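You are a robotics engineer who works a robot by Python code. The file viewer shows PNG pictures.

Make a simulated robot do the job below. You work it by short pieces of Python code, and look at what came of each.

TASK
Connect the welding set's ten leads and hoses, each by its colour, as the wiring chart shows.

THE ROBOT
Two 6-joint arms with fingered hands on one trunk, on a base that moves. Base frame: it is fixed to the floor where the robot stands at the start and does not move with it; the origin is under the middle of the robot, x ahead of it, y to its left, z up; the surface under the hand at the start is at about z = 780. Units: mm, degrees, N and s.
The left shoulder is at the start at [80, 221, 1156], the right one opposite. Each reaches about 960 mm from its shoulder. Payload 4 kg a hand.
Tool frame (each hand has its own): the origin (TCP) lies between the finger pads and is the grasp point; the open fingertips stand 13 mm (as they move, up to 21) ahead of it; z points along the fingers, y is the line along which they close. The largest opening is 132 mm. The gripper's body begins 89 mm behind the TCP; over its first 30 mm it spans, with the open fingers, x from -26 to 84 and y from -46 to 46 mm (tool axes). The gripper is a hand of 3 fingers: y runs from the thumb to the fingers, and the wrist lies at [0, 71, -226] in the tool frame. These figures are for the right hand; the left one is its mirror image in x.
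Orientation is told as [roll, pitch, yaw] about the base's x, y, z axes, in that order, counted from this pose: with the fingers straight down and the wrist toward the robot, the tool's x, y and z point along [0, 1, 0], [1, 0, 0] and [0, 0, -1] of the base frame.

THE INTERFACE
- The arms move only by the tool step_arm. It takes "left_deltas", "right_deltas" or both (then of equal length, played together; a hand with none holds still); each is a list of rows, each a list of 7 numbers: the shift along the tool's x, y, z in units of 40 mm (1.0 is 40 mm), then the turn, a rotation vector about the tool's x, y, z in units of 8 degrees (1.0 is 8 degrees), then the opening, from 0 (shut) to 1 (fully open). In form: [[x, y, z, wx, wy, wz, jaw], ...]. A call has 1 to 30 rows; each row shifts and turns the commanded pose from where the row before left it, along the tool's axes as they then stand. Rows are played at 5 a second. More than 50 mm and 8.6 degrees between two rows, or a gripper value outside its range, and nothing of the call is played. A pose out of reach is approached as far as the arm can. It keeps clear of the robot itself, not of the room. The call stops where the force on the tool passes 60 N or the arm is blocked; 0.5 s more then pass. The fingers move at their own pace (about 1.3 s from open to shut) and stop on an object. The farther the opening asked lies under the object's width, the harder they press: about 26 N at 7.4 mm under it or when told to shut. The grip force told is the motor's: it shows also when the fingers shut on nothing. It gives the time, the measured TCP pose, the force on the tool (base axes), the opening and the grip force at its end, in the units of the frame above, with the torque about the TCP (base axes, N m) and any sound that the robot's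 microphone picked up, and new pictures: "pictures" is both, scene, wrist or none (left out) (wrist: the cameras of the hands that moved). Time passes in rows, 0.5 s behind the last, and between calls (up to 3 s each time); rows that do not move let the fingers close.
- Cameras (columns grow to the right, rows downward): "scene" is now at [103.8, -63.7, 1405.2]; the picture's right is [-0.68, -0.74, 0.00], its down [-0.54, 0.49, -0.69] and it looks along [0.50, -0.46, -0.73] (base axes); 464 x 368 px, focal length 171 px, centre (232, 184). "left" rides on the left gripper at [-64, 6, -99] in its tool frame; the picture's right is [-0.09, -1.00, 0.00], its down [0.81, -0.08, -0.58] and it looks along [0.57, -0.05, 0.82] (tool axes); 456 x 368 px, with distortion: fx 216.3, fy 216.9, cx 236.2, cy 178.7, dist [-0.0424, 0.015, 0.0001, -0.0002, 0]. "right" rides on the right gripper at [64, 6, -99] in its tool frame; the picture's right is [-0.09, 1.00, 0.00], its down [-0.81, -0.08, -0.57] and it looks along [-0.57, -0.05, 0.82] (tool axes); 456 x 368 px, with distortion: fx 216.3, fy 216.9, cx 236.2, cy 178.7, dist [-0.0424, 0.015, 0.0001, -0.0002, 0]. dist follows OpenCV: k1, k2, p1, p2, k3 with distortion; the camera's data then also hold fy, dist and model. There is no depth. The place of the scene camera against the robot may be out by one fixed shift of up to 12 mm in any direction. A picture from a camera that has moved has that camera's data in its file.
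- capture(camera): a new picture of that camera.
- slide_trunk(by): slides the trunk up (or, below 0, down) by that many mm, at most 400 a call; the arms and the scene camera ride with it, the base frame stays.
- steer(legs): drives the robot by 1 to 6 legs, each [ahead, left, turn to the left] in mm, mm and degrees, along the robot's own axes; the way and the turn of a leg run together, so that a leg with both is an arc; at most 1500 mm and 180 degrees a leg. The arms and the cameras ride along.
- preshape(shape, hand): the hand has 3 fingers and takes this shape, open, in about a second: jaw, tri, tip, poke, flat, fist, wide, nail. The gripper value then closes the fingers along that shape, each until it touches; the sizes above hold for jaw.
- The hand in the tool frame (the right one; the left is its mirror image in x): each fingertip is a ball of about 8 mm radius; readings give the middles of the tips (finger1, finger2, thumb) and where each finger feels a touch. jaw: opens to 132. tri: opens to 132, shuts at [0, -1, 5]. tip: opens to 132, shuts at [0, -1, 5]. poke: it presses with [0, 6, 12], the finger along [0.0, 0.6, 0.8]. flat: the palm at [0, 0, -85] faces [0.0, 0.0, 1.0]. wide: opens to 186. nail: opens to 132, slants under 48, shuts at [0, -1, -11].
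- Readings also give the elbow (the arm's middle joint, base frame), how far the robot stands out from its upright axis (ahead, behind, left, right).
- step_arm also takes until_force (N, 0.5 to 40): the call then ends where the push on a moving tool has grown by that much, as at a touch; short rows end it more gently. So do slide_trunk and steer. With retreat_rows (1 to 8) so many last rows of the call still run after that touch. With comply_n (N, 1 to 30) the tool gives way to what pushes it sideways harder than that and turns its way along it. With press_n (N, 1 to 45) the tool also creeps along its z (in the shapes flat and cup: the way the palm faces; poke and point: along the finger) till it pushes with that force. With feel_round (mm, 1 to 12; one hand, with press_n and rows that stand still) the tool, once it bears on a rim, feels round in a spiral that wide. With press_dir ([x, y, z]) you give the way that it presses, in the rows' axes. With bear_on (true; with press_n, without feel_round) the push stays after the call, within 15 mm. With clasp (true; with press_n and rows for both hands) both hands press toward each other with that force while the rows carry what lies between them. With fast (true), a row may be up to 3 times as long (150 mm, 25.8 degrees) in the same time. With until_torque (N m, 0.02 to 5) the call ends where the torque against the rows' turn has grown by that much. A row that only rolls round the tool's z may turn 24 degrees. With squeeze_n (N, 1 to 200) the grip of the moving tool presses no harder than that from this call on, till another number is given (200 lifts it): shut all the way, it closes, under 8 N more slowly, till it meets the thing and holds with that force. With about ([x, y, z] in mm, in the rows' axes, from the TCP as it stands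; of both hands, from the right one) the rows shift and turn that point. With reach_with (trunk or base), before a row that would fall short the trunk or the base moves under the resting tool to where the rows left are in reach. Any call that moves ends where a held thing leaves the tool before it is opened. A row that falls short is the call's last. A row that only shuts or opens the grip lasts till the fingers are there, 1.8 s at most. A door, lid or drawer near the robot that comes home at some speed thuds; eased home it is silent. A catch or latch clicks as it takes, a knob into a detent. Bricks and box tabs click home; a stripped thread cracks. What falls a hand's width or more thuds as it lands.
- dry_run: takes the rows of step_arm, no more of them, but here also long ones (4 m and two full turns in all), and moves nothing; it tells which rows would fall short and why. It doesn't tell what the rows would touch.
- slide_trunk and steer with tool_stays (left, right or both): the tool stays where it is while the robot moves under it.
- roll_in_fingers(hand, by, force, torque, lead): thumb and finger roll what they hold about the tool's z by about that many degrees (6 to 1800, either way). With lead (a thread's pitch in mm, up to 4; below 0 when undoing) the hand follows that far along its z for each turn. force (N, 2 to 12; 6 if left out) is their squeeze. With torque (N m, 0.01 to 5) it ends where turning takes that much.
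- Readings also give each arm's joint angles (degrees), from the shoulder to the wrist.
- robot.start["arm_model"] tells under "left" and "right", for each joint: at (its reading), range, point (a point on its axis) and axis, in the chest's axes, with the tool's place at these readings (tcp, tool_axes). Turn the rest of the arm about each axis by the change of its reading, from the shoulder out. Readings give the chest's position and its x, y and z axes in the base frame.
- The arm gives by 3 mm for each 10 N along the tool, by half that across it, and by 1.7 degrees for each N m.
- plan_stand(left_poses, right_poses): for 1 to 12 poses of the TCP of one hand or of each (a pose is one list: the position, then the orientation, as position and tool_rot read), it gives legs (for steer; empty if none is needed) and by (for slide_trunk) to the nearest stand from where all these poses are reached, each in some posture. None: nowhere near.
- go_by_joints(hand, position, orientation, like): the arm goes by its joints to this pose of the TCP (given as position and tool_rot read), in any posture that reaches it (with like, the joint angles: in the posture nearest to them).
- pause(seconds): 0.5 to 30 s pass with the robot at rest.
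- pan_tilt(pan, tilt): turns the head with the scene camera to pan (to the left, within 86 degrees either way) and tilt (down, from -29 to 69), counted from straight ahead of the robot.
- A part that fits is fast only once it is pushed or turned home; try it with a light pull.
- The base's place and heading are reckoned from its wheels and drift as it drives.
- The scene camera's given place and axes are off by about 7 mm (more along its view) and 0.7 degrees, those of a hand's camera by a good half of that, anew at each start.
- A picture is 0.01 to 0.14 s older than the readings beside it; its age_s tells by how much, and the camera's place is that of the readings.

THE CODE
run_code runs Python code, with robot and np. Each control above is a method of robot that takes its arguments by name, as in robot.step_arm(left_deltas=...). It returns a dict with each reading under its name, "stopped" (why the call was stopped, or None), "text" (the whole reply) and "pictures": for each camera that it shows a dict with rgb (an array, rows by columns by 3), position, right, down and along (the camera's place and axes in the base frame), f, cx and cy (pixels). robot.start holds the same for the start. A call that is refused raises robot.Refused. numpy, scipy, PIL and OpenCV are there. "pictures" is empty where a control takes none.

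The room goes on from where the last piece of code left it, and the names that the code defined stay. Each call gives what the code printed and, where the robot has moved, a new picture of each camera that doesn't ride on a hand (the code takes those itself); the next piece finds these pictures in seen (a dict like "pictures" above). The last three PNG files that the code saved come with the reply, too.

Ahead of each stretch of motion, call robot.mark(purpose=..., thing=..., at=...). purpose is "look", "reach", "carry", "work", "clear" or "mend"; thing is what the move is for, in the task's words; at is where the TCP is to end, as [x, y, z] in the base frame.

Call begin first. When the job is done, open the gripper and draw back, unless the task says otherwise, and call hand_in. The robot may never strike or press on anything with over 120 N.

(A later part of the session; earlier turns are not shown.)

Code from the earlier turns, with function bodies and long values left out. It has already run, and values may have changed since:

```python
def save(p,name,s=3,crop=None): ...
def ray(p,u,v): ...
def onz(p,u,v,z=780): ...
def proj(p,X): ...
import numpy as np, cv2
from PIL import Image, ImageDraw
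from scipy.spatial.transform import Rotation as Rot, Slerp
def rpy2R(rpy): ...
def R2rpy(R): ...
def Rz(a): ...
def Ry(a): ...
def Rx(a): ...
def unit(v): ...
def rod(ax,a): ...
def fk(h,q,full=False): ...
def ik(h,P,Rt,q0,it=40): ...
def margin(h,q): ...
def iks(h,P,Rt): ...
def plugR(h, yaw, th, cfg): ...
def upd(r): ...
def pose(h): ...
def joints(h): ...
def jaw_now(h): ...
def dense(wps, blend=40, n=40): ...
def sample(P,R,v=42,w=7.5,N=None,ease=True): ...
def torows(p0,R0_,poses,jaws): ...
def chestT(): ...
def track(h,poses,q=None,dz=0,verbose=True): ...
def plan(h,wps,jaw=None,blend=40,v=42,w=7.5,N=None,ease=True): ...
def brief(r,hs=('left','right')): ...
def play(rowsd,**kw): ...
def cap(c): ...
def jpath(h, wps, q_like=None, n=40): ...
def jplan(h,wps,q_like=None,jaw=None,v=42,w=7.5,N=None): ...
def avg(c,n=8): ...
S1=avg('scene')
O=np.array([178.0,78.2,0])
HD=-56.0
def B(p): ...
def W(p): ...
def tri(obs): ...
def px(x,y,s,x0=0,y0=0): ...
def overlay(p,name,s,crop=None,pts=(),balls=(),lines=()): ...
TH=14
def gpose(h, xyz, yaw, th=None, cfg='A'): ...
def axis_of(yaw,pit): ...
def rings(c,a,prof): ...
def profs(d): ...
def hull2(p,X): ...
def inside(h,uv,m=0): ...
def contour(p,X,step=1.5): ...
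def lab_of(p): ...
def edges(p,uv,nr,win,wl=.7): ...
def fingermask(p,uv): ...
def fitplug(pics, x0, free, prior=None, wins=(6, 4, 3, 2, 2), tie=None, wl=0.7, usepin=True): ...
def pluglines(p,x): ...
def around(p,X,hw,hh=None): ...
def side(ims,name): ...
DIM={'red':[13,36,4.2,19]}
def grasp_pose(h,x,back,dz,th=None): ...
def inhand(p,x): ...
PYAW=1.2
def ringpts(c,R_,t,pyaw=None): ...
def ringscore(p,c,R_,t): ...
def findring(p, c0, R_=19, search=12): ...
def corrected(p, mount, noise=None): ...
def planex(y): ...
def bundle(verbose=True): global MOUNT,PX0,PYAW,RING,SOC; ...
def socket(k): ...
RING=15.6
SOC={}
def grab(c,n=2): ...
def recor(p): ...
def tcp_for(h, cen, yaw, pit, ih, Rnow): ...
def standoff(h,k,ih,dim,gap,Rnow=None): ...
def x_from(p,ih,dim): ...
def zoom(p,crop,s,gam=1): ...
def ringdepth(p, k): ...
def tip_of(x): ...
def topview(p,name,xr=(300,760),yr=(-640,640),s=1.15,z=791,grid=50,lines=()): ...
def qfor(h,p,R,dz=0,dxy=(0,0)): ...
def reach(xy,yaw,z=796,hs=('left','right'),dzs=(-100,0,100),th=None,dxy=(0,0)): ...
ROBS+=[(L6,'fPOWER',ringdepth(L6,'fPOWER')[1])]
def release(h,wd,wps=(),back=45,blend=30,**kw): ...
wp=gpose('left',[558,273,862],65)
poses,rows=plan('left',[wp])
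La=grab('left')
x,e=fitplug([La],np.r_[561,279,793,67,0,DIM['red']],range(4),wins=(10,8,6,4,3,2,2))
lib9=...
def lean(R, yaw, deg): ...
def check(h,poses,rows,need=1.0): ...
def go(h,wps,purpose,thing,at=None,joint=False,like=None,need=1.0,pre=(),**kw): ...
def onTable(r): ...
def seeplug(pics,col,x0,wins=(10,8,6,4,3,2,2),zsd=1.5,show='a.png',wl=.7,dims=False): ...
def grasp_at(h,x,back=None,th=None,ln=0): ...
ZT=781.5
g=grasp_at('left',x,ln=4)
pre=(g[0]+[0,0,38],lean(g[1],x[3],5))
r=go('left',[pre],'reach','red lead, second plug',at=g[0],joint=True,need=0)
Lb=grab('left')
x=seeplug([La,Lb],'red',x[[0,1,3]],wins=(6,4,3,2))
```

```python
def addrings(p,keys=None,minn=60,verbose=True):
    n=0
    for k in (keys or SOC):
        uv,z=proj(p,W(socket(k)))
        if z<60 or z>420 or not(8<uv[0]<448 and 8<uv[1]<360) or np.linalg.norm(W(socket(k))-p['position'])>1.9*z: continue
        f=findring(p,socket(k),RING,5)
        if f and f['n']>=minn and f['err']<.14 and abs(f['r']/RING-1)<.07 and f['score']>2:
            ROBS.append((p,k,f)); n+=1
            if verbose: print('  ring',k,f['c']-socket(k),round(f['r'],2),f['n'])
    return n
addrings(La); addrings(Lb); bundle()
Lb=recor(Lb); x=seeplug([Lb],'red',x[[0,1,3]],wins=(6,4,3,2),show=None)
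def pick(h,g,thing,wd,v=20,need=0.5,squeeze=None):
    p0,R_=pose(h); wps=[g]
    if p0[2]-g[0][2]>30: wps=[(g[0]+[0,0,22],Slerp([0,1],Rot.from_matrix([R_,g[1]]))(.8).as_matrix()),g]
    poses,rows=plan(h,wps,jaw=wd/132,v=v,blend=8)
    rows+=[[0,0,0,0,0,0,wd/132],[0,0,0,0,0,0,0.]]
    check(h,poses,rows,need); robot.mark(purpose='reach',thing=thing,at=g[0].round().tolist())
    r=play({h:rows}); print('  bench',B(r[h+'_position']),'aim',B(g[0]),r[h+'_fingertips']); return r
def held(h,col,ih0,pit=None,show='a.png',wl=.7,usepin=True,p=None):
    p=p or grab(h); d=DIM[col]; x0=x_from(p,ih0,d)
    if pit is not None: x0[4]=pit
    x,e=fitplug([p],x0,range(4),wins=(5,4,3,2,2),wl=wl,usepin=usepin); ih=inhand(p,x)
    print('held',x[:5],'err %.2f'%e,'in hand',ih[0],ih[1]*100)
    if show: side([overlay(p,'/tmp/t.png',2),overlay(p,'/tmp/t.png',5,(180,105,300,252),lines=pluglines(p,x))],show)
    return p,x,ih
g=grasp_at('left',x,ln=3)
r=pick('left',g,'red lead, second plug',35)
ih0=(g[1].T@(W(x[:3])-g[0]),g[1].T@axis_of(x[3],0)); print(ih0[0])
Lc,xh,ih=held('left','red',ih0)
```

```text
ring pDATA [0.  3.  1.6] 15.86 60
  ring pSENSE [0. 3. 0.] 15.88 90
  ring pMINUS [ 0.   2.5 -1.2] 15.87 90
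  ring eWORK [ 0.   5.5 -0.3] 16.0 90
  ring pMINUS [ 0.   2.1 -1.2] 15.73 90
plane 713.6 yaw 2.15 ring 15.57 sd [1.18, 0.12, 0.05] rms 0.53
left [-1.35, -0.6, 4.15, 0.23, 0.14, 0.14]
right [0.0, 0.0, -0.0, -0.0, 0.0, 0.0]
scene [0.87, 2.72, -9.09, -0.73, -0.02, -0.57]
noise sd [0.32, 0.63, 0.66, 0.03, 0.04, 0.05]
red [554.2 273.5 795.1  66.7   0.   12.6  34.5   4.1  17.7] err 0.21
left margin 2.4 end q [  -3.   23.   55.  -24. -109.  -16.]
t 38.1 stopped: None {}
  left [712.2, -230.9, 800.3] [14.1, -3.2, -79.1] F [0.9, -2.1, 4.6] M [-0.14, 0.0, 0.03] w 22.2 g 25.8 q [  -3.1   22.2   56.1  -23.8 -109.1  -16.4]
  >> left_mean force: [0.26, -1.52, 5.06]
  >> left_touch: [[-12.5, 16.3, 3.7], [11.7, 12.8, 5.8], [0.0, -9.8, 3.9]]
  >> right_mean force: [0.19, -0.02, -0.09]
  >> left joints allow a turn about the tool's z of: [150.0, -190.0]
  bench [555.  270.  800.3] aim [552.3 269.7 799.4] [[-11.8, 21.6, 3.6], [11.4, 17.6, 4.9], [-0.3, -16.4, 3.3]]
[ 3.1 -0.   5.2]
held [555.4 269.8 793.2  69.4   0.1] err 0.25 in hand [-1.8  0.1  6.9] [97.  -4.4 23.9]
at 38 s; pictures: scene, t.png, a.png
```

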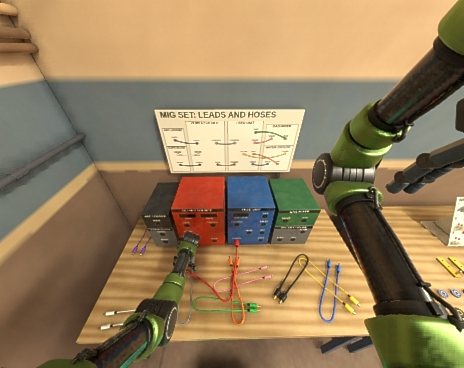

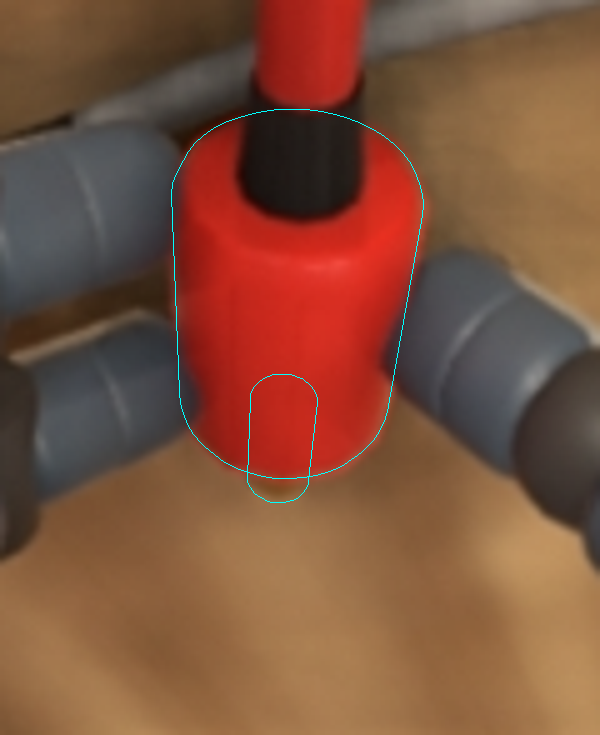

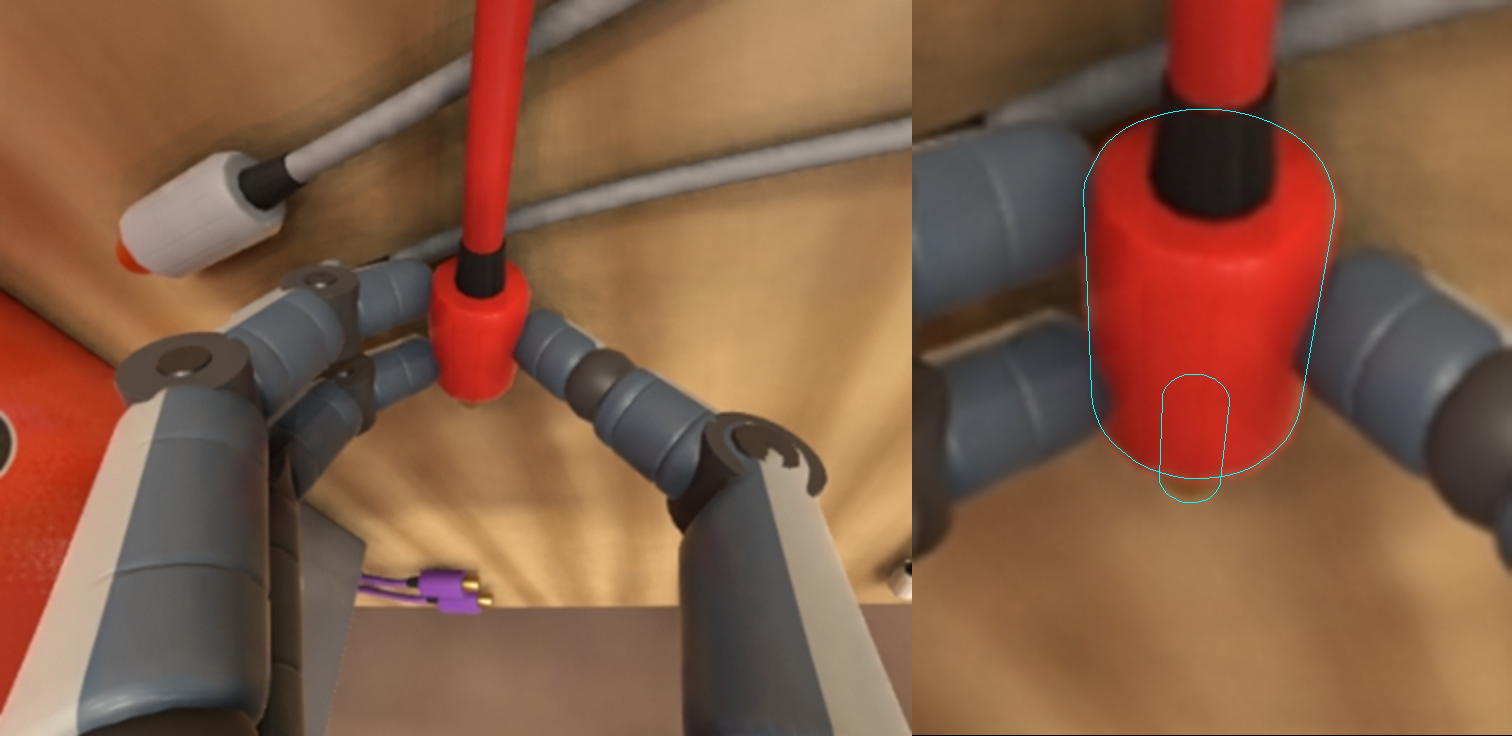

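```python
g=standoff('left','pPLUS',ih,DIM['red'],16); p0,R_=pose('left')
via=(p0+[0,0,42],lean(Rz(-8)@R_,61,5))
r=go('left',[via,g],'carry','red lead, second plug, to POWER SOURCE PLUS',joint=True,need=0.3)
Ld,xh,ih=held('left','red',ih)
sc,f=ringdepth(Ld,'pPLUS'); print('socket',sc,f['n'],f['err'],'tip',tip_of(xh),r['left_fingertips'])
```

```text
left margin 4.1 end q [-20.  32.  46. -42. -83. -58.]
t 40.9 stopped: None {}
  left [633.8, -405.2, 836.7] [13.6, 0.0, -146.3] F [-0.2, -0.4, -0.7] M [-0.06, -0.01, 0.04] w 21.6 g 26.1 q [-19.8  30.2  49.1 -42.1 -84.3 -59.3]
  >> left_touch: [[-11.7, 17.1, 5.6], [11.0, 13.2, 6.6], [0.2, -9.9, 3.4]]
  >> left joints allow a turn about the tool's z of: [90.0, -250.0]
  bench [655.6 107.6 836.7] aim [658.8 106.5 837.6] 11 rows
held [656.5 107.  828.7   2.2  -0.3] err 0.22 in hand [-1.   0.5  8. ] [97.  -4.4 23.9]
socket [709.2 107.4 830.9] 86 0.09326405027025386 tip [691.5 108.4 828.5] [[-12.7, 20.5, 5.2], [11.4, 17.6, 4.9], [-0.3, -16.4, 3.3]]
at 41 s; pictures: scene, t.png, a.png
```

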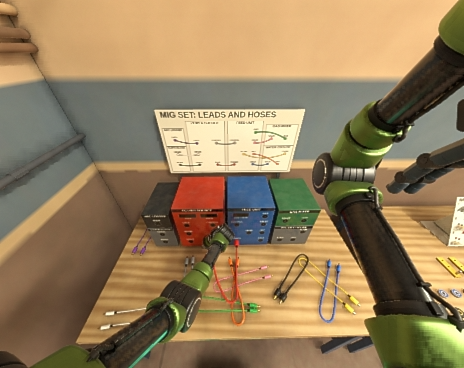

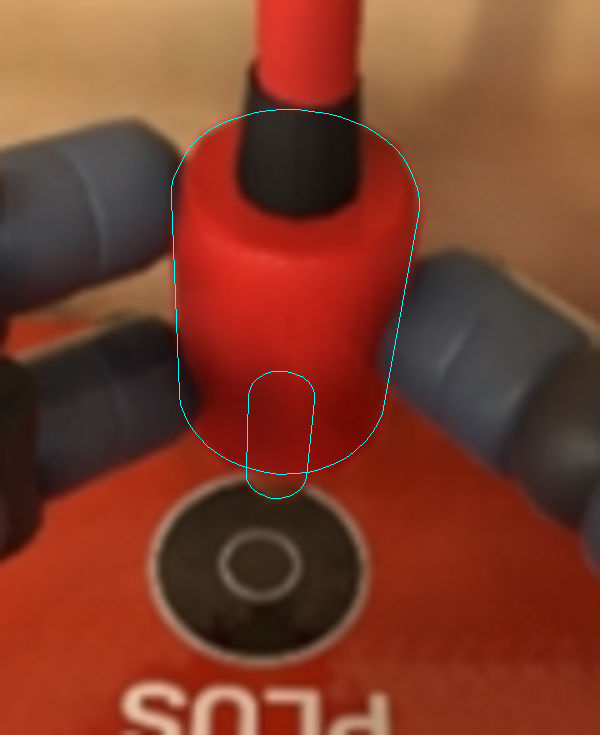

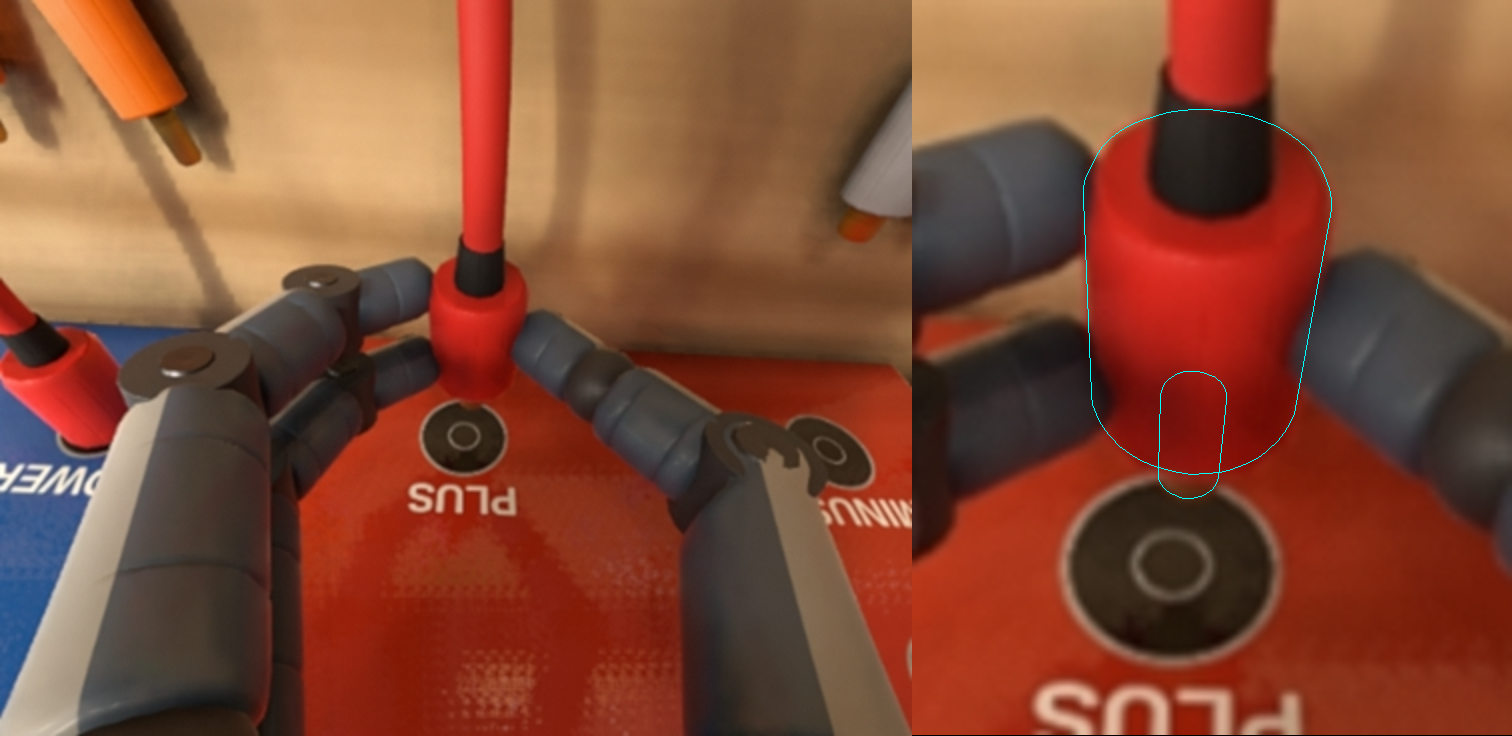

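```python
lib10 = r'''
def align(h,sc,ih,col,thing,gap=3.5):
    d=DIM[col]; n=axis_of(PYAW,0); g=tcp_for(h,W(sc)-n*(d[1]/2+d[3]+gap),PYAW,0,ih,pose(h)[1])
    poses,rows=plan(h,[g],v=12,w=3); check(h,poses,rows,0.3); print('  shift',B(g[0])-B(pose(h)[0]))
    robot.mark(purpose='carry',thing=thing,at=(g[0]+(gap+d[3])*n).round().tolist())
    return play({h:rows})
def press(h,thing,F=24,n=12,depth=20,**kw):
    nn=axis_of(PYAW,0); p0,R_=pose(h)
    robot.mark(purpose='work',thing=thing,at=(p0+depth*nn).round().tolist())
    r=play({h:[[0,0,0,0,0,0,0]]*n},press_n=F,press_dir=(R_.T@nn).tolist(),**kw)
    print('  went',Rz(-HD)@(pose(h)[0]-p0),'F',Rz(-HD)@np.array(r[h+'_ft_force'])); return r
def tug(h,thing,F=3,n=5):
    nn=axis_of(PYAW,0); p0,R_=pose(h)
    robot.mark(purpose='work',thing=thing+', light pull to check',at=(p0-nn).round().tolist())
    r=play({h:[[0,0,0,0,0,0,0]]*n},press_n=F,press_dir=(-R_.T@nn).tolist())
    print('  pull went',Rz(-HD)@(pose(h)[0]-p0),'F',Rz(-HD)@np.array(r[h+'_ft_force'])); return r
def seated(h,k,col,ih,show='a.png',wl=.7):
    p=grab(h); d=DIM[col]
    try:
        x,e=fitplug([p],x_from(p,ih,d),range(4),wins=(4,3,2,2),usepin=False,wl=wl); sc,f=ringdepth(p,k)
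        print('  front face to panel',round(float(sc[0]-(x[0]+d[1]/2)),1),'off axis',(x[1:3]-sc[1:3]),'ring pts',f['n'],'in hand',inhand(p,x)[0])
    except Exception as ex: print('  no fit',ex)
    side([overlay(p,'/tmp/t.png',2),zoom(p,(180,105,300,252),5,.7)],show); return p
'''
exec(lib10); open('lib10.py','w').write(lib10)
lib9=lib9.replace("overlay(p,'/tmp/t.png'","overlay(p,None"); lib10=lib10.replace("overlay(p,'/tmp/t.png'","overlay(p,None")
_ov=overlay
def overlay(p,name,s,crop=None,pts=(),balls=(),lines=()):
    crop=crop or (0,0,p['rgb'].shape[1],p['rgb'].shape[0])
    im=Image.fromarray(p['rgb']).crop(crop); im=im.resize((int(im.width*s),int(im.height*s)),Image.BICUBIC); d=ImageDraw.Draw(im)
    T=lambda uv:((uv[...,0]-crop[0]+.5)*s-.5,(uv[...,1]-crop[1]+.5)*s-.5)
    for X in pts:
        x,y=T(proj(p,X)[0]); d.line([x-5,y,x+5,y],fill=(0,255,255)); d.line([x,y-5,x,y+5],fill=(0,255,255))
    for X,r_ in balls:
        v=np.array(X)-p['position']; a=unit(np.cross(v,[.3,.2,1])); b=unit(np.cross(v,a)); t=np.linspace(0,2*np.pi,40)[:,None]
        x,y=T(proj(p,X+r_*(a*np.cos(t)+b*np.sin(t)))[0]); d.line(list(zip(x,y)),fill=(0,255,0))
    for Ln in lines:
        x,y=T(proj(p,np.array(Ln))[0]); d.line(list(zip(x,y)),fill=(0,255,255))
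    if name and not name.endswith('t.png'): im.save(name)
    return im
ROBS.append((Ld,'pPLUS',f))
r=align('left',sc,ih,'red','red lead, second plug, into PLUS')
r=press('left','red lead, second plug, pressed home in PLUS')
Le=seated('left','pPLUS','red',ih)
```

```text
left margin 32.2 end q [-19.  35.  41. -42. -81. -57.]
  shift [14.2 -1.1  2.3]
t 42.4 stopped: None {}
  left [640.2, -417.3, 838.4] [13.7, 0.0, -146.3] F [-0.5, -0.5, -0.2] M [-0.05, 0.0, 0.03] w 21.6 g 25.7 q [-19.5  33.7  43.4 -42.3 -82.5 -58.1]
  >> left_touch: [[-11.8, 16.7, 4.9], [10.7, 12.7, 5.0], [-0.4, -10.7, 4.7]]
  >> left joints allow a turn about the tool's z of: [90.0, -40.0]
t 45.0 stopped: None {'heard': 'snap'}
  left [654.9, -436.4, 837.4] [13.2, 0.4, -146.4] F [-12.9, 22.8, 6.4] M [0.02, 0.02, -0.06] w 22.2 g 26.2 q [-18.6  45.7  20.3 -44.1 -74.4 -51.6]
  >> left_mean force: [-6.12, 11.23, 1.96]
  >> left_touch: [[-11.4, 15.2, 4.8], [11.9, 14.2, 6.9], [-0.2, -9.6, 3.9]]
  >> right_mean force: [-0.21, 0.02, -0.07]
  >> left joints allow a turn about the tool's z of: [90.0, 0.0]
  >> heard: snap
  went [24.1  1.5 -1. ] F [-26.1   2.1   6.4]
  front face to panel 1.8 off axis [-1.2  2.7] ring pts 36 in hand [-3.1  0.9  4.2]
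at 45 s; pictures: scene, a.png
```

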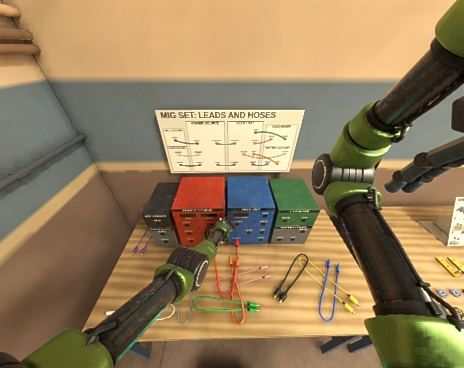

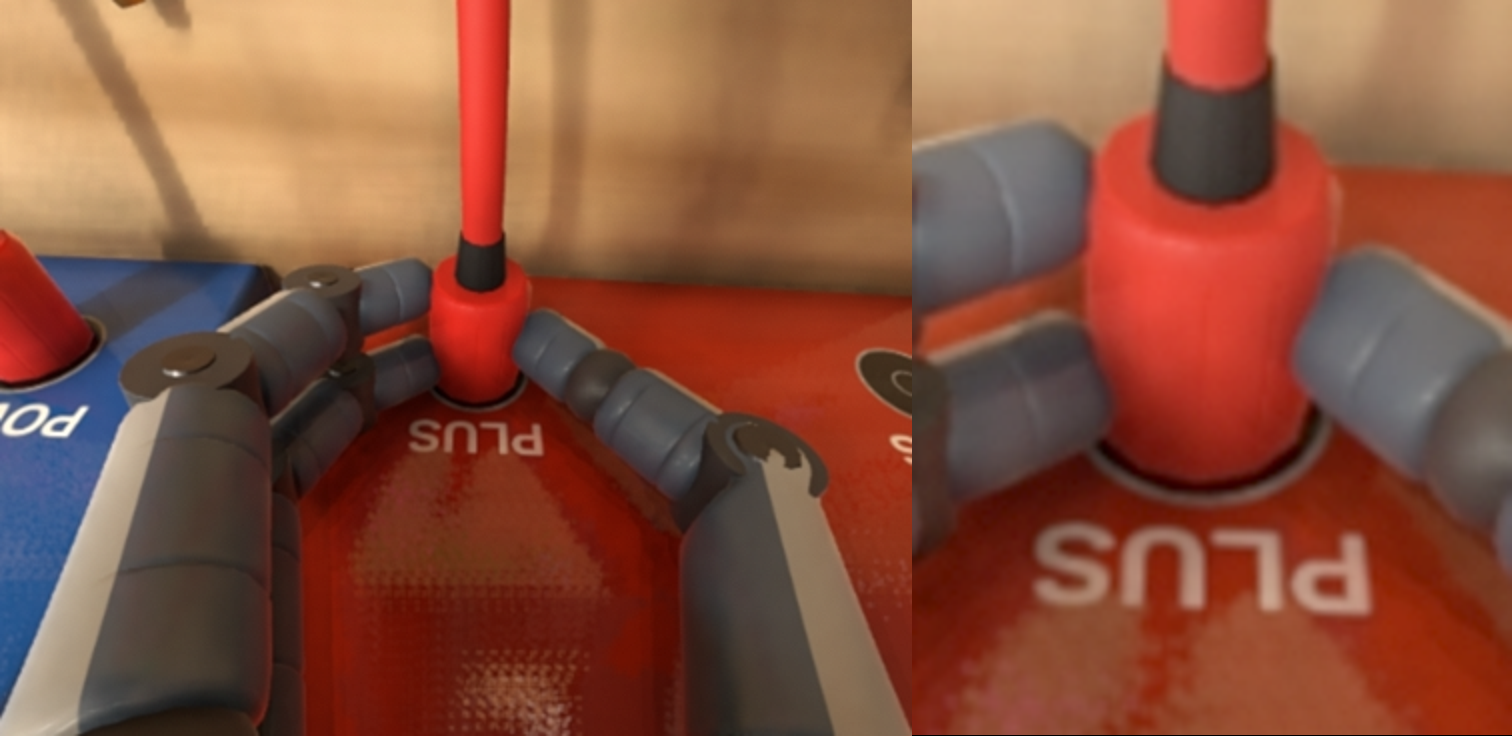

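```python
r=tug('left','red lead, second plug')
lib11 = r'''
def handpts(h,wd=40):
    sg=1 if h=='right' else -1; w=wd/2+8
    B_=[([12,w,5],8),([-12,w,5],8),([0,-w,4],8),([14,w+30,-25],13),([-14,w+30,-25],13),([0,-w-30,-25],13),([0,30,-100],28),([0,-30,-100],28),([0,0,-135],32),([0,25,-172],40),([sg*68,6,-105],24),([sg*45,6,-120],18),([0,71,-226],58)]
    return np.array([b[0] for b in B_],float),np.array([b[1] for b in B_],float)
def clearance(h,poses,wd=40):
    Pn,rad=handpts(h,wd); out=[]
    for p,R in poses:
        X=(p+Pn@R.T-O)@Rz(HD); top=np.where(X[:,1]>325,1082,np.where(X[:,1]<-225,1092,1112))
        d=np.c_[planex(X[:,1])-X[:,0],X[:,2]-top,np.maximum(X[:,1]-470,-450-X[:,1])]
        du=np.linalg.norm(np.maximum(d,0),axis=1)+np.minimum(d.max(1),0)-rad; dt=X[:,2]-ZT-rad
        out.append([du.min(),du.argmin(),dt.min()])
    return np.array(out)
def show(h,poses):
    c=clearance(h,poses); print(np.array([np.r_[B(p),R2rpy(Rz(-HD)@R),ci] for (p,R),ci in zip(poses,c)]).round().astype(int).T)
'''
exec(lib11); open('lib11.py','w').write(lib11)
bundle(); S5=grab('scene'); topview(S5,'a.png'); topview(recor(S1),'b.png',xr=(350,700),yr=(-480,-100),s=3)
```

```text
t 46.5 stopped: None {}
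  left [652.9, -433.6, 838.2] [14.4, 0.1, -146.2] F [7.6, -7.8, -5.6] M [-0.04, -0.03, 0.09] w 21.3 g 26.1 q [-19.   38.5  35.  -43.2 -79.  -55.3]
  >> left_mean force: [2.51, 0.8, -1.69]
  >> left_touch: [[-12.3, 14.7, 4.8], [11.5, 13.1, 6.3], [-0.2, -9.8, 3.8]]
  >> right_mean force: [-0.04, -0.16, 0.17]
  >> left joints allow a turn about the tool's z of: [90.0, -20.0]
  pull went [-3.4 -0.1  0.8] F [10.7  1.9 -5.6]
plane 713.5 yaw 2.14 ring 15.57 sd [1.15, 0.12, 0.05] rms 0.52
left [-1.28, -0.48, 4.04, 0.22, 0.14, 0.14]
right [0.0, 0.0, -0.0, -0.0, 0.0, 0.0]
scene [0.94, 2.72, -9.45, -0.72, -0.02, -0.57]
noise sd [0.34, 0.6, 0.63, 0.03, 0.04, 0.05]
at 46 s; pictures: scene, a.png, b.png
```

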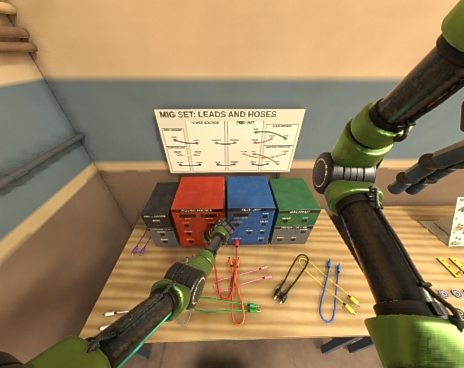

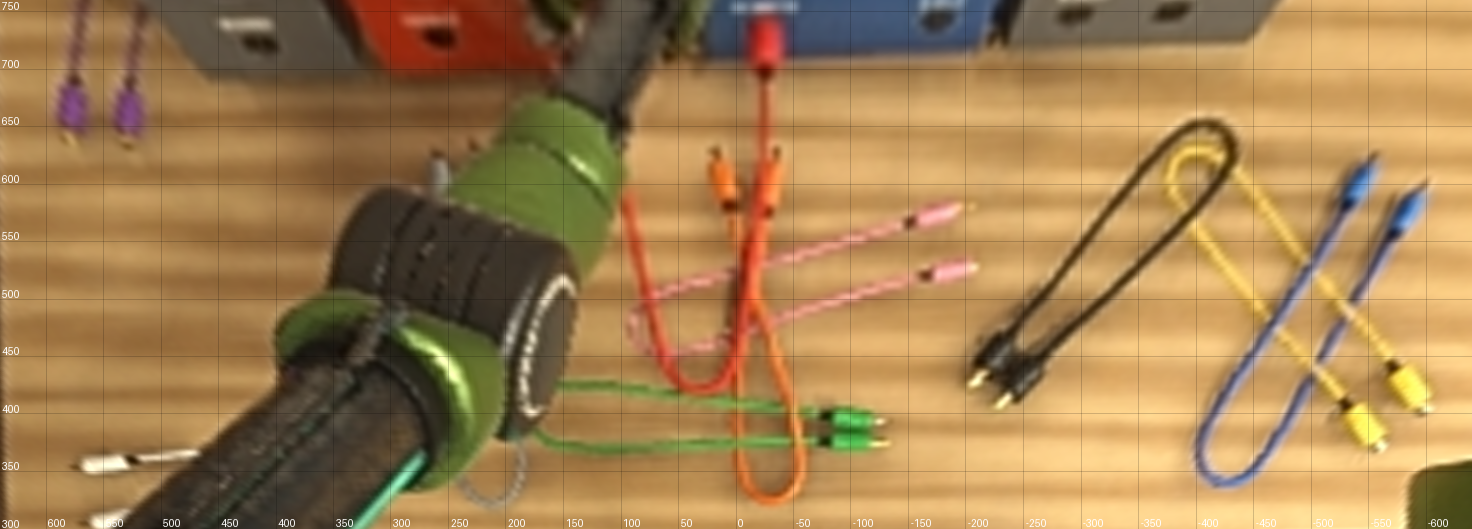

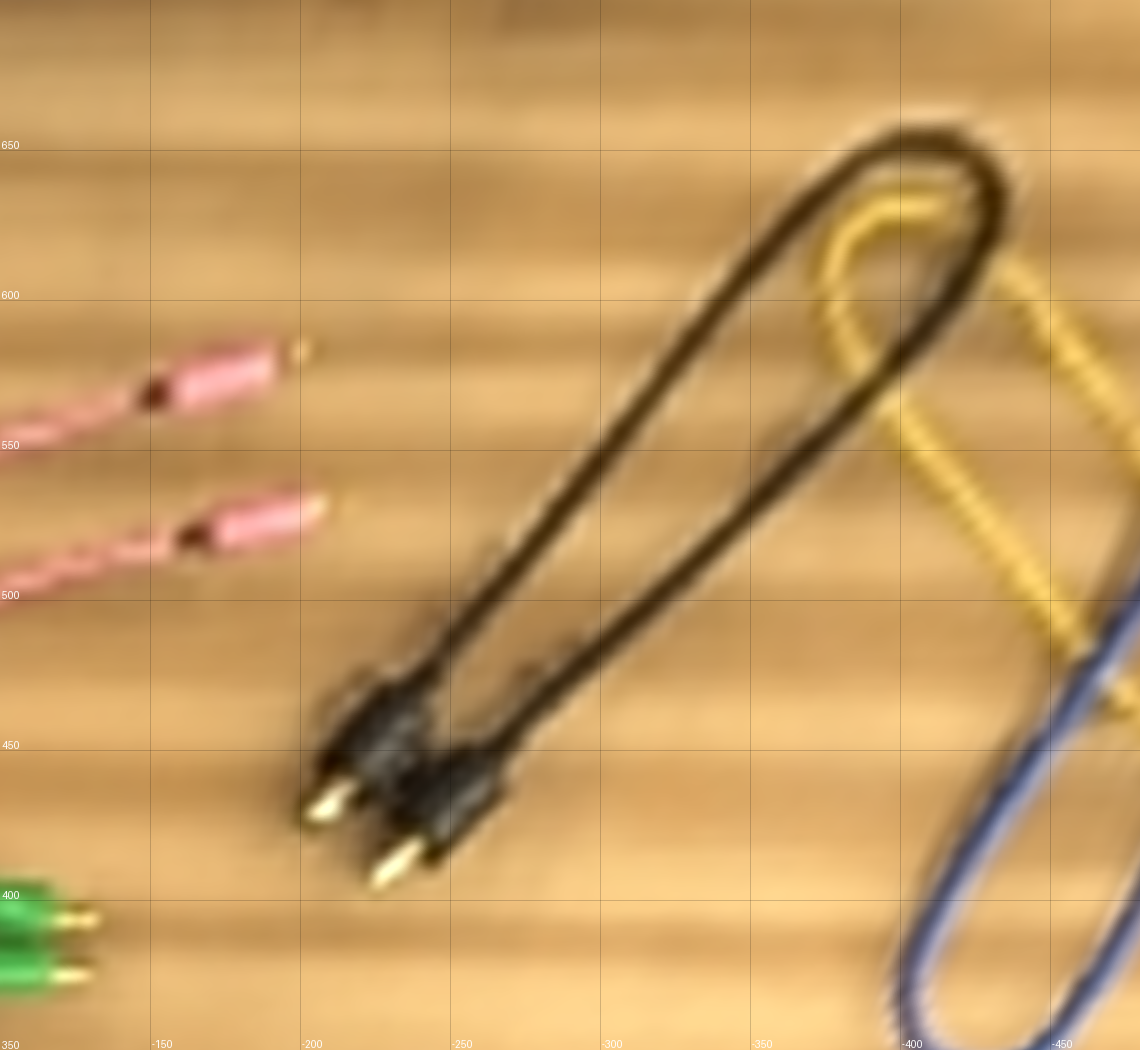

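```python
p0,R_=pose('left'); n_=axis_of(PYAW,0)
w1=(p0-R_[:,2]*40-n_*12,R_); w2=gpose('left',[457,-227,968],140)
print(qfor('left',*w2))
poses,rows=jplan('left',[w1,w2],[None,[-45,45,45,41,-95,100]],jaw=34/132); mm,qs=track('left',poses); show('left',poses); print(qs.round().T)
```

```text
(16.0, array([-43.,  44.,  46.,  41., -99., 102.]))
left margin 16.0 end q [-43.  44.  46.  41. -99. 102.]
[[ 678  666  669  673  676  679  680  680  679  676  671  664  655  645  632  616  599  580  559  536  512  487  466  457]
 [ 111  101   77   55   34   14   -5  -23  -40  -56  -71  -85  -99 -112 -125 -138 -151 -164 -176 -189 -201 -213 -223 -227]
 [ 853  877  879  882  885  890  894  899  903  907  911  914  916  919  921  923  926  929  934  939  947  955  964  968]
 [  14   15   17   19   20   20   19   18   15   12    9    5    1   -2   -4   -5   -5   -4   -2    0    4    8   12   14]
 [   1   -1   -6  -10  -15  -20  -24  -28  -31  -33  -34  -34  -33  -32  -29  -26  -22  -18  -14  -10   -6   -3   -1    0]
 [ -93  -89  -83  -78  -73  -67  -60  -53  -46  -38  -29  -20  -11   -3    5   12   18   24   30   35   40   45   48   50]
 [  13   23   18   11    5    1   -3   -5   -6   -5   -1    4   12   22   35   47   61   79   98  112  119  126  132  134]
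 [   0    0    3    3    3    3    3    3    3    3    3    3    3    3    4    4    4    4    4   12   12   12   12   12]
 [  56   80   83   83   85   87   90   93   96   99  102  105  108  111  115  118  122  128  134  141  150  160  168  171]]
[[-19. -20. -21. -22. -23. -24. -25. -27. -28. -29. -30. -31. -32. -33. -34. -35. -36. -38. -39. -40. -41. -42. -43. -43.]
 [ 33.  31.  31.  32.  32.  33.  33.  34.  34.  35.  36.  36.  37.  38.  38.  39.  40.  40.  41.  42.  43.  43.  44.  44.]
 [ 46.  55.  55.  55.  55.  54.  54.  54.  54.  53.  53.  53.  52.  52.  51.  51.  50.  50.  49.  49.  48.  47.  47.  46.]
 [-43. -41. -37. -34. -30. -26. -22. -18. -14. -11.  -7.  -3.   1.   5.   9.  13.  17.  21.  25.  29.  33.  37.  40.  41.]
 [-82. -89. -91. -91. -92. -92. -93. -93. -94. -94. -95. -95. -96. -96. -96. -97. -97. -97. -98. -98. -98. -99. -99. -99.]
 [-61. -61. -54. -47. -40. -32. -25. -17. -10.  -2.   6.  14.  21.  29.  37.  45.  53.  61.  69.  77.  85.  93.  99. 102.]]
at 46 s; pictures: none, as the robot has not moved
```

```python
def lpose(h,xyz,yaw,ln,th=None):
    p,R=gpose(h,xyz,yaw,th); return p,(lean(R,yaw,ln) if ln else R)
w1=(p0-R_[:,2]*35-n_*22,R_); wm=lpose('left',[540,-40,935],65,28)
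poses,rows=jplan('left',[w1,wm,w2],[None,[-30,25,70,0,-100,20],[-45,45,45,41,-95,100]],jaw=34/132); show('left',poses)
rows=[[0,0,0,0,0,0,34/132]]+rows; check('left',poses,rows)
assert clearance('left',poses)[:,0].min()>5
robot.mark(purpose='reach',thing='black lead, first plug (after letting go of the red one)',at=W([457,-227,798]).round().tolist())
r=play({'left':rows})
r=upd(robot.slide_trunk(by=-110)); print(B(r['left_position']),r['chest position'])
La=grab('left'); DIM['black']=list(DIM['red'])
x=seeplug([La],'black',[455,-226,140])
```

```text
[[ 680  655  645  636  626  614  601  587  572  557  543  533  525  518  511  504  498  490  482  474  466  460  457]
 [ 108  104   84   64   46   28   12   -2  -15  -27  -37  -48  -62  -78  -96 -115 -134 -153 -172 -190 -208 -221 -227]
 [ 847  876  887  896  904  911  918  925  930  934  935  934  933  931  931  932  934  937  942  949  957  964  968]
 [  13   15   18   20   21   21   21   20   19   17   15   12    9    7    5    4    3    4    5    7   10   13   14]
 [   1   -1   -4   -8  -12  -16  -19  -22  -25  -26  -28  -28  -28  -26  -24  -21  -18  -14  -10   -7   -3   -1    0]
 [ -94  -89  -83  -77  -71  -65  -58  -51  -43  -36  -27  -19  -11   -3    5   12   19   25   31   37   43   48   50]
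 [  11   34   42   47   54   63   73   84   96  109  121  131  138  145  149  153  158  160  153  147  140  136  134]
 [   0    0    3    3    3    3    3    3    3    3    3    3    3    3    4    4    4   12   12   12   12   12   12]
 [  49   79   91   98  105  111  116  121  126  128  129  128  126  126  127  128  132  137  144  152  162  168  171]]
left margin -2.5 end q [-43.  44.  46.  41. -99. 102.]
[[ -19.   35.   41.  -43.  -80.  -61.]
 [ -20.   28.   59.  -42.  -90.  -62.]
 [ -22.   26.   64.  -39.  -95.  -56.]
 [ -24.   25.   68.  -36.  -99.  -49.]
 [ -26.   23.   71.  -33. -102.  -41.]
 [ -28.   22.   74.  -30. -105.  -33.]
 [ -30.   21.   77.  -27. -109.  -24.]
 [ -31.   20.   80.  -23. -112.  -15.]
 [ -33.   19.   82.  -19. -114.   -6.]
 [ -35.   19.   84.  -15. -116.    4.]
 [ -36.   18.   85.  -10. -117.   13.]
 [ -38.   18.   85.   -6. -117.   23.]
 [ -39.   19.   83.   -1. -117.   33.]
 [ -40.   21.   81.    4. -116.   42.]
 [ -40.   23.   78.    9. -115.   51.]
 [ -41.   26.   74.   14. -113.   59.]
 [ -42.   29.   70.   19. -111.   67.]
 [ -42.   32.   66.   24. -109.   75.]
 [ -43.   35.   61.   28. -107.   82.]
 [ -43.   38.   56.   33. -105.   89.]
 [ -43.   41.   52.   37. -102.   95.]
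 [ -43.   43.   48.   40. -100.  100.]
 [ -43.   44.   46.   41.  -99.  102.]]
Traceback (most recent call last):
  File "code37", line 6, in <module>
    rows=[[0,0,0,0,0,0,34/132]]+rows; check('left',poses,rows)
                                      ~~~~~^^^^^^^^^^^^^^^^^^^
RuntimeError: path not in reach; nothing moved
at 46 s; pictures: none, as the robot has not moved
```

```python
wm=lpose('left',[545,-50,925],65,36)
poses,rows=jplan('left',[w1,wm,w2],[None,[-30,25,70,0,-100,20],[-45,45,45,41,-95,100]],jaw=34/132)
rows=[[0,0,0,0,0,0,34/132]]+rows; check('left',poses,rows)
assert clearance('left',poses)[:,0].min()>5
robot.mark(purpose='reach',thing='black lead, first plug (after letting go of the red one)',at=W([457,-227,798]).round().tolist())
r=play({'left':rows})
assert abs(B(r['left_position'])[2]-968)<8
r=upd(robot.slide_trunk(by=-110)); print(B(r['left_position']),r['chest position'])
La=grab('left'); DIM['black']=list(DIM['red'])
x=seeplug([La],'black',[455,-226,140])
```

```text
left margin 6.5 end q [-43.  44.  46.  41. -99. 102.]
t 54.7 stopped: None {}
  left [243.2, -425.3, 969.1] [14.7, 0.2, -6.0] F [0.1, 0.1, 0.0] M [0.02, 0.0, 0.0] w 34.1 g 0.1 q [-43.3  43.7  47.6  41.6 -99.9 102.6]
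  >> left joints allow a turn about the tool's z of: [20.0, -70.0]
[ 452.2 -226.8  859.8] [180.8, 74.2, 1354.2]
black [ 453.2 -226.6  792.8  139.3    0.    12.6   34.5    4.1   17.7] err 0.23
at 57 s; pictures: scene, a.png
```

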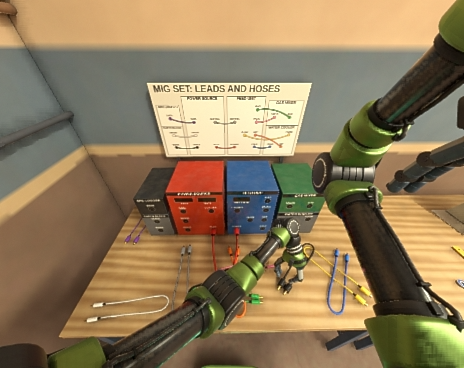

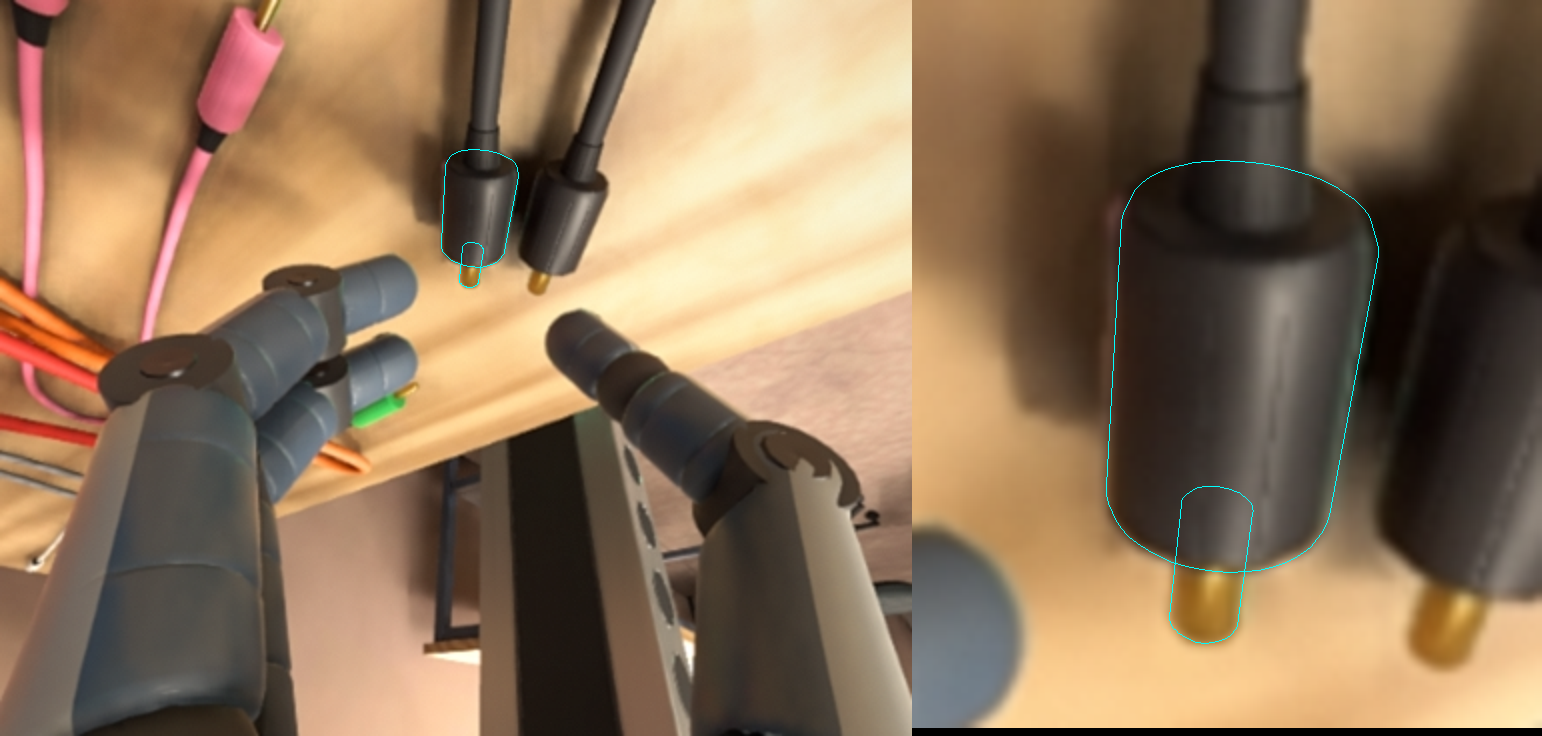

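```python
def wedge(h,g,thing,side_,wd=40,off=12.5,top=16,F=12):
    # side_=-1: the neighbour lies on the thumb's side; +1: on the fingers' side
    y=-side_*g[1][:,1]; U=np.array([0,0,1.])
    p0,R_=pose(h)
    poses,_=plan(h,[(g[0]+off*y+(top+14)*U,g[1]),(g[0]+off*y+(top+3)*U,g[1])],v=22,blend=8)
    poses+=[(g[0]+o*off*y+hh*top*U,g[1]) for o,hh in ((.9,.95),(.55,.75),(.2,.55),(-.1,.33),(-.15,.12),(0,0))]
    rows=torows(p0,R_,poses,[wd/132]*len(poses)); check(h,poses,rows,0.5)
    robot.mark(purpose='reach',thing=thing,at=g[0].round().tolist())
    r=play({h:rows},until_force=F); print('  bench',B(r[h+'_position']),'aim',B(g[0])); return r
g=grasp_at('left',x,back=5)
r=wedge('left',g,'black lead, first plug',-1)
Lb=grab('left'); xb=seeplug([Lb],'black',x[[0,1,3]],wins=(6,4,3,2)); print(inhand(Lb,xb)[0])
```

```text
left margin 16.6 end q [-43.  53.  19.  41. -85.  89.]
t 60.1 stopped: None {}
  left [242.5, -432.2, 798.6] [13.8, -0.2, -6.6] F [1.1, -0.1, 4.0] M [-0.06, -0.09, 0.02] w 40.8 g 0.0 q [-43.4  51.1  23.1  40.4 -86.7  90.6]
  >> left_touch: [[-15.6, 26.6, 14.1], -, -]
  >> left joints allow a turn about the tool's z of: [0.0, -70.0]
  bench [ 459.2 -231.9  798.6] aim [ 457.  -229.8  797.1]
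black [ 453.6 -227.3  793.7  140.5    0.    12.6   34.5    4.1   17.7] err 0.15
[ 5.9 -0.1  6.5]
at 60 s; pictures: scene, a.png
```

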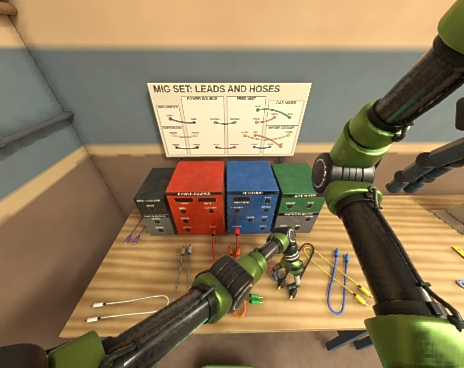

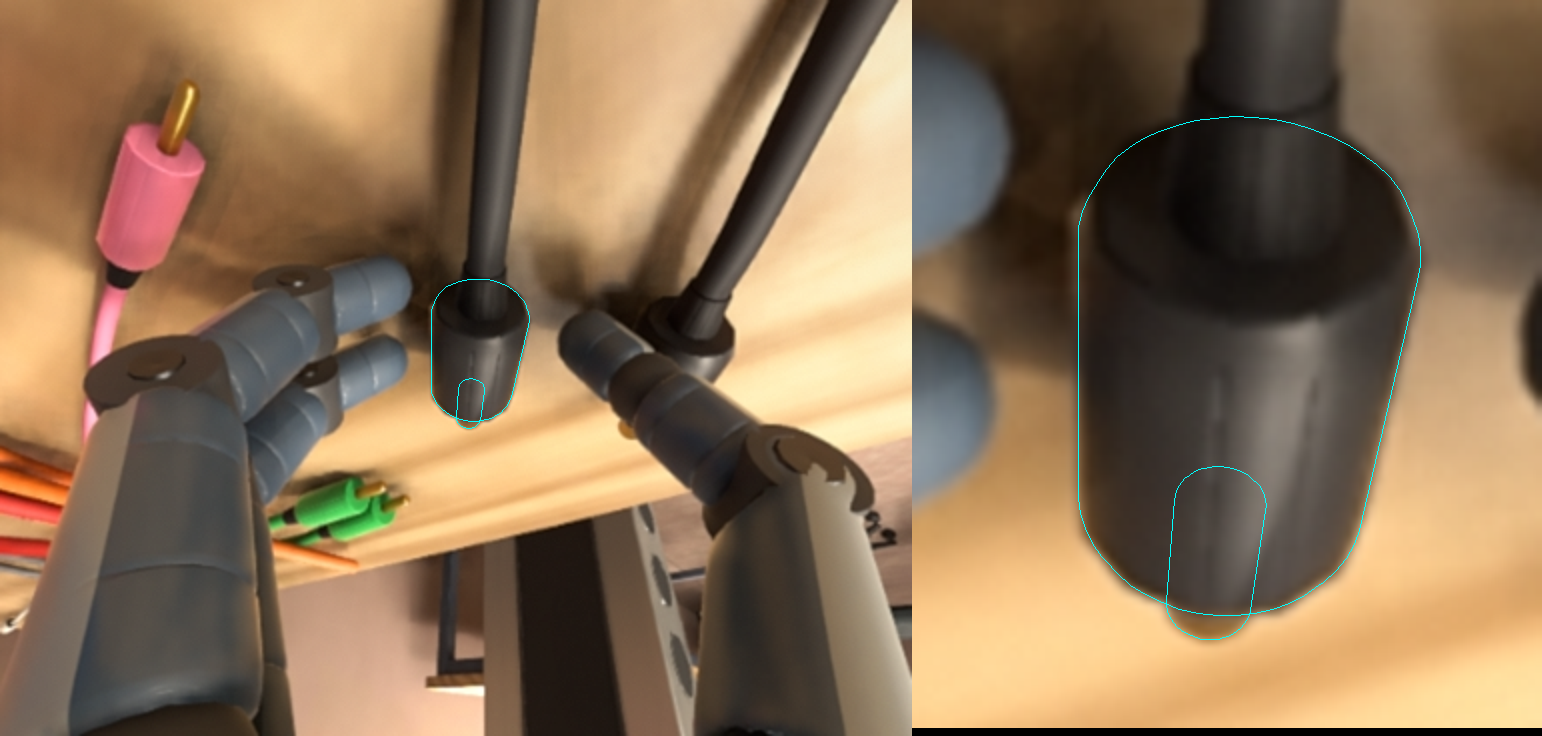

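```python
ih0=inhand(Lb,xb)
r=play({'left':[[0,0,0,0,0,0,0.]]}); print(r['left_fingertips'])
Lc,xh,ih=held('left','black',ih0)
g=standoff('left','eWORK',ih,DIM['black'],16); p0,R_=pose('left')
w1=(p0+[0,0,55],R_); wm=lpose('left',[500,60,900],72,42); w3=(g[0]-n_*45+[0,0,12]+Rz(HD)@[0,-40,0],g[1])
poses,rows=jplan('left',[w1,wm,g],[None,[-20,25,80,0,-100,10],[10,35,60,-40,-90,-80]]); mm,qs=track('left',poses); show('left',poses); print(qs[:,4].round())
```

```text
t 61.5 stopped: None {}
  left [243.3, -432.3, 796.9] [13.8, -0.2, -6.6] F [1.5, 0.1, 2.9] M [-0.03, -0.07, 0.02] w 24.3 g 25.4 q [-43.4  51.1  23.   40.4 -86.6  90.5]
  >> left_mean force: [1.29, 0.41, 4.36]
  >> left_touch: [[-11.5, 17.5, 6.9], [11.2, 15.0, 4.9], [0.8, -8.9, 1.8]]
  >> right_mean force: [-0.18, -0.02, -0.02]
  >> left joints allow a turn about the tool's z of: [0.0, -70.0]
[[-12.2, 20.5, 4.5], [12.0, 20.0, 4.6], [0.9, -14.3, 1.9]]
held [ 453.7 -224.6  793.2  143.9   -0. ] err 0.12 in hand [7.9 1.2 5.8] [96.8 -7.9 23.8]
left margin -4.0 end q [  12.   21.   81.  -36.  -80. -100.]
[[ 460  457  475  498  519  536  549  556  557  552  541  529  515  501  504  517  532  548  563  578  591  604  615  624  632  637  639]
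 [-233 -229 -234 -233 -227 -215 -197 -172 -139 -101  -64  -29    5   39   66   88  111  135  161  189  218  249  282  316  352  383  396]
 [ 820  852  840  823  809  798  793  793  800  815  832  851  871  891  901  902  902  899  895  888  880  871  862  853  844  837  835]
 [  16   15   11    6    3    0   -2   -4   -4   -3   -1    2    5   10   16   21   24   27   29   30   29   28   25   22   19   15   14]
 [  -1   -1   -1   -3   -5   -9  -14  -19  -24  -30  -34  -37  -40  -42  -42  -40  -37  -34  -30  -25  -21  -16  -11   -7   -4   -1    0]
 [  52   51   45   39   34   28   23   18   13    8    4   -1   -5  -12  -21  -31  -39  -47  -54  -61  -66  -71  -76  -81  -86  -91  -92]
 [ 113  117  111  102   97   97  103  102  105  114  127  142  157  171  169  155  141  126  111   98   85   73   62   53   47   43   41]
 [  12   12   12   12   12   12   12    4    4    4    4    3    3    3    3    3    3    3    3    3    0    0    0    0    0    0    0]
 [  23   55   44   29   13    0   -7   -9   -4    8   24   41   58   76   86   88   90   91   88   84   78   71   63   56   48   40   38]]
[ -89.  -97.  -95.  -90.  -85.  -88.  -92.  -96. -101. -105. -109. -113. -115. -118. -119. -118. -116. -113. -110. -106. -102.  -98.  -94.  -90.  -85.  -82.  -80.]
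at 61 s; pictures: scene, a.png
```

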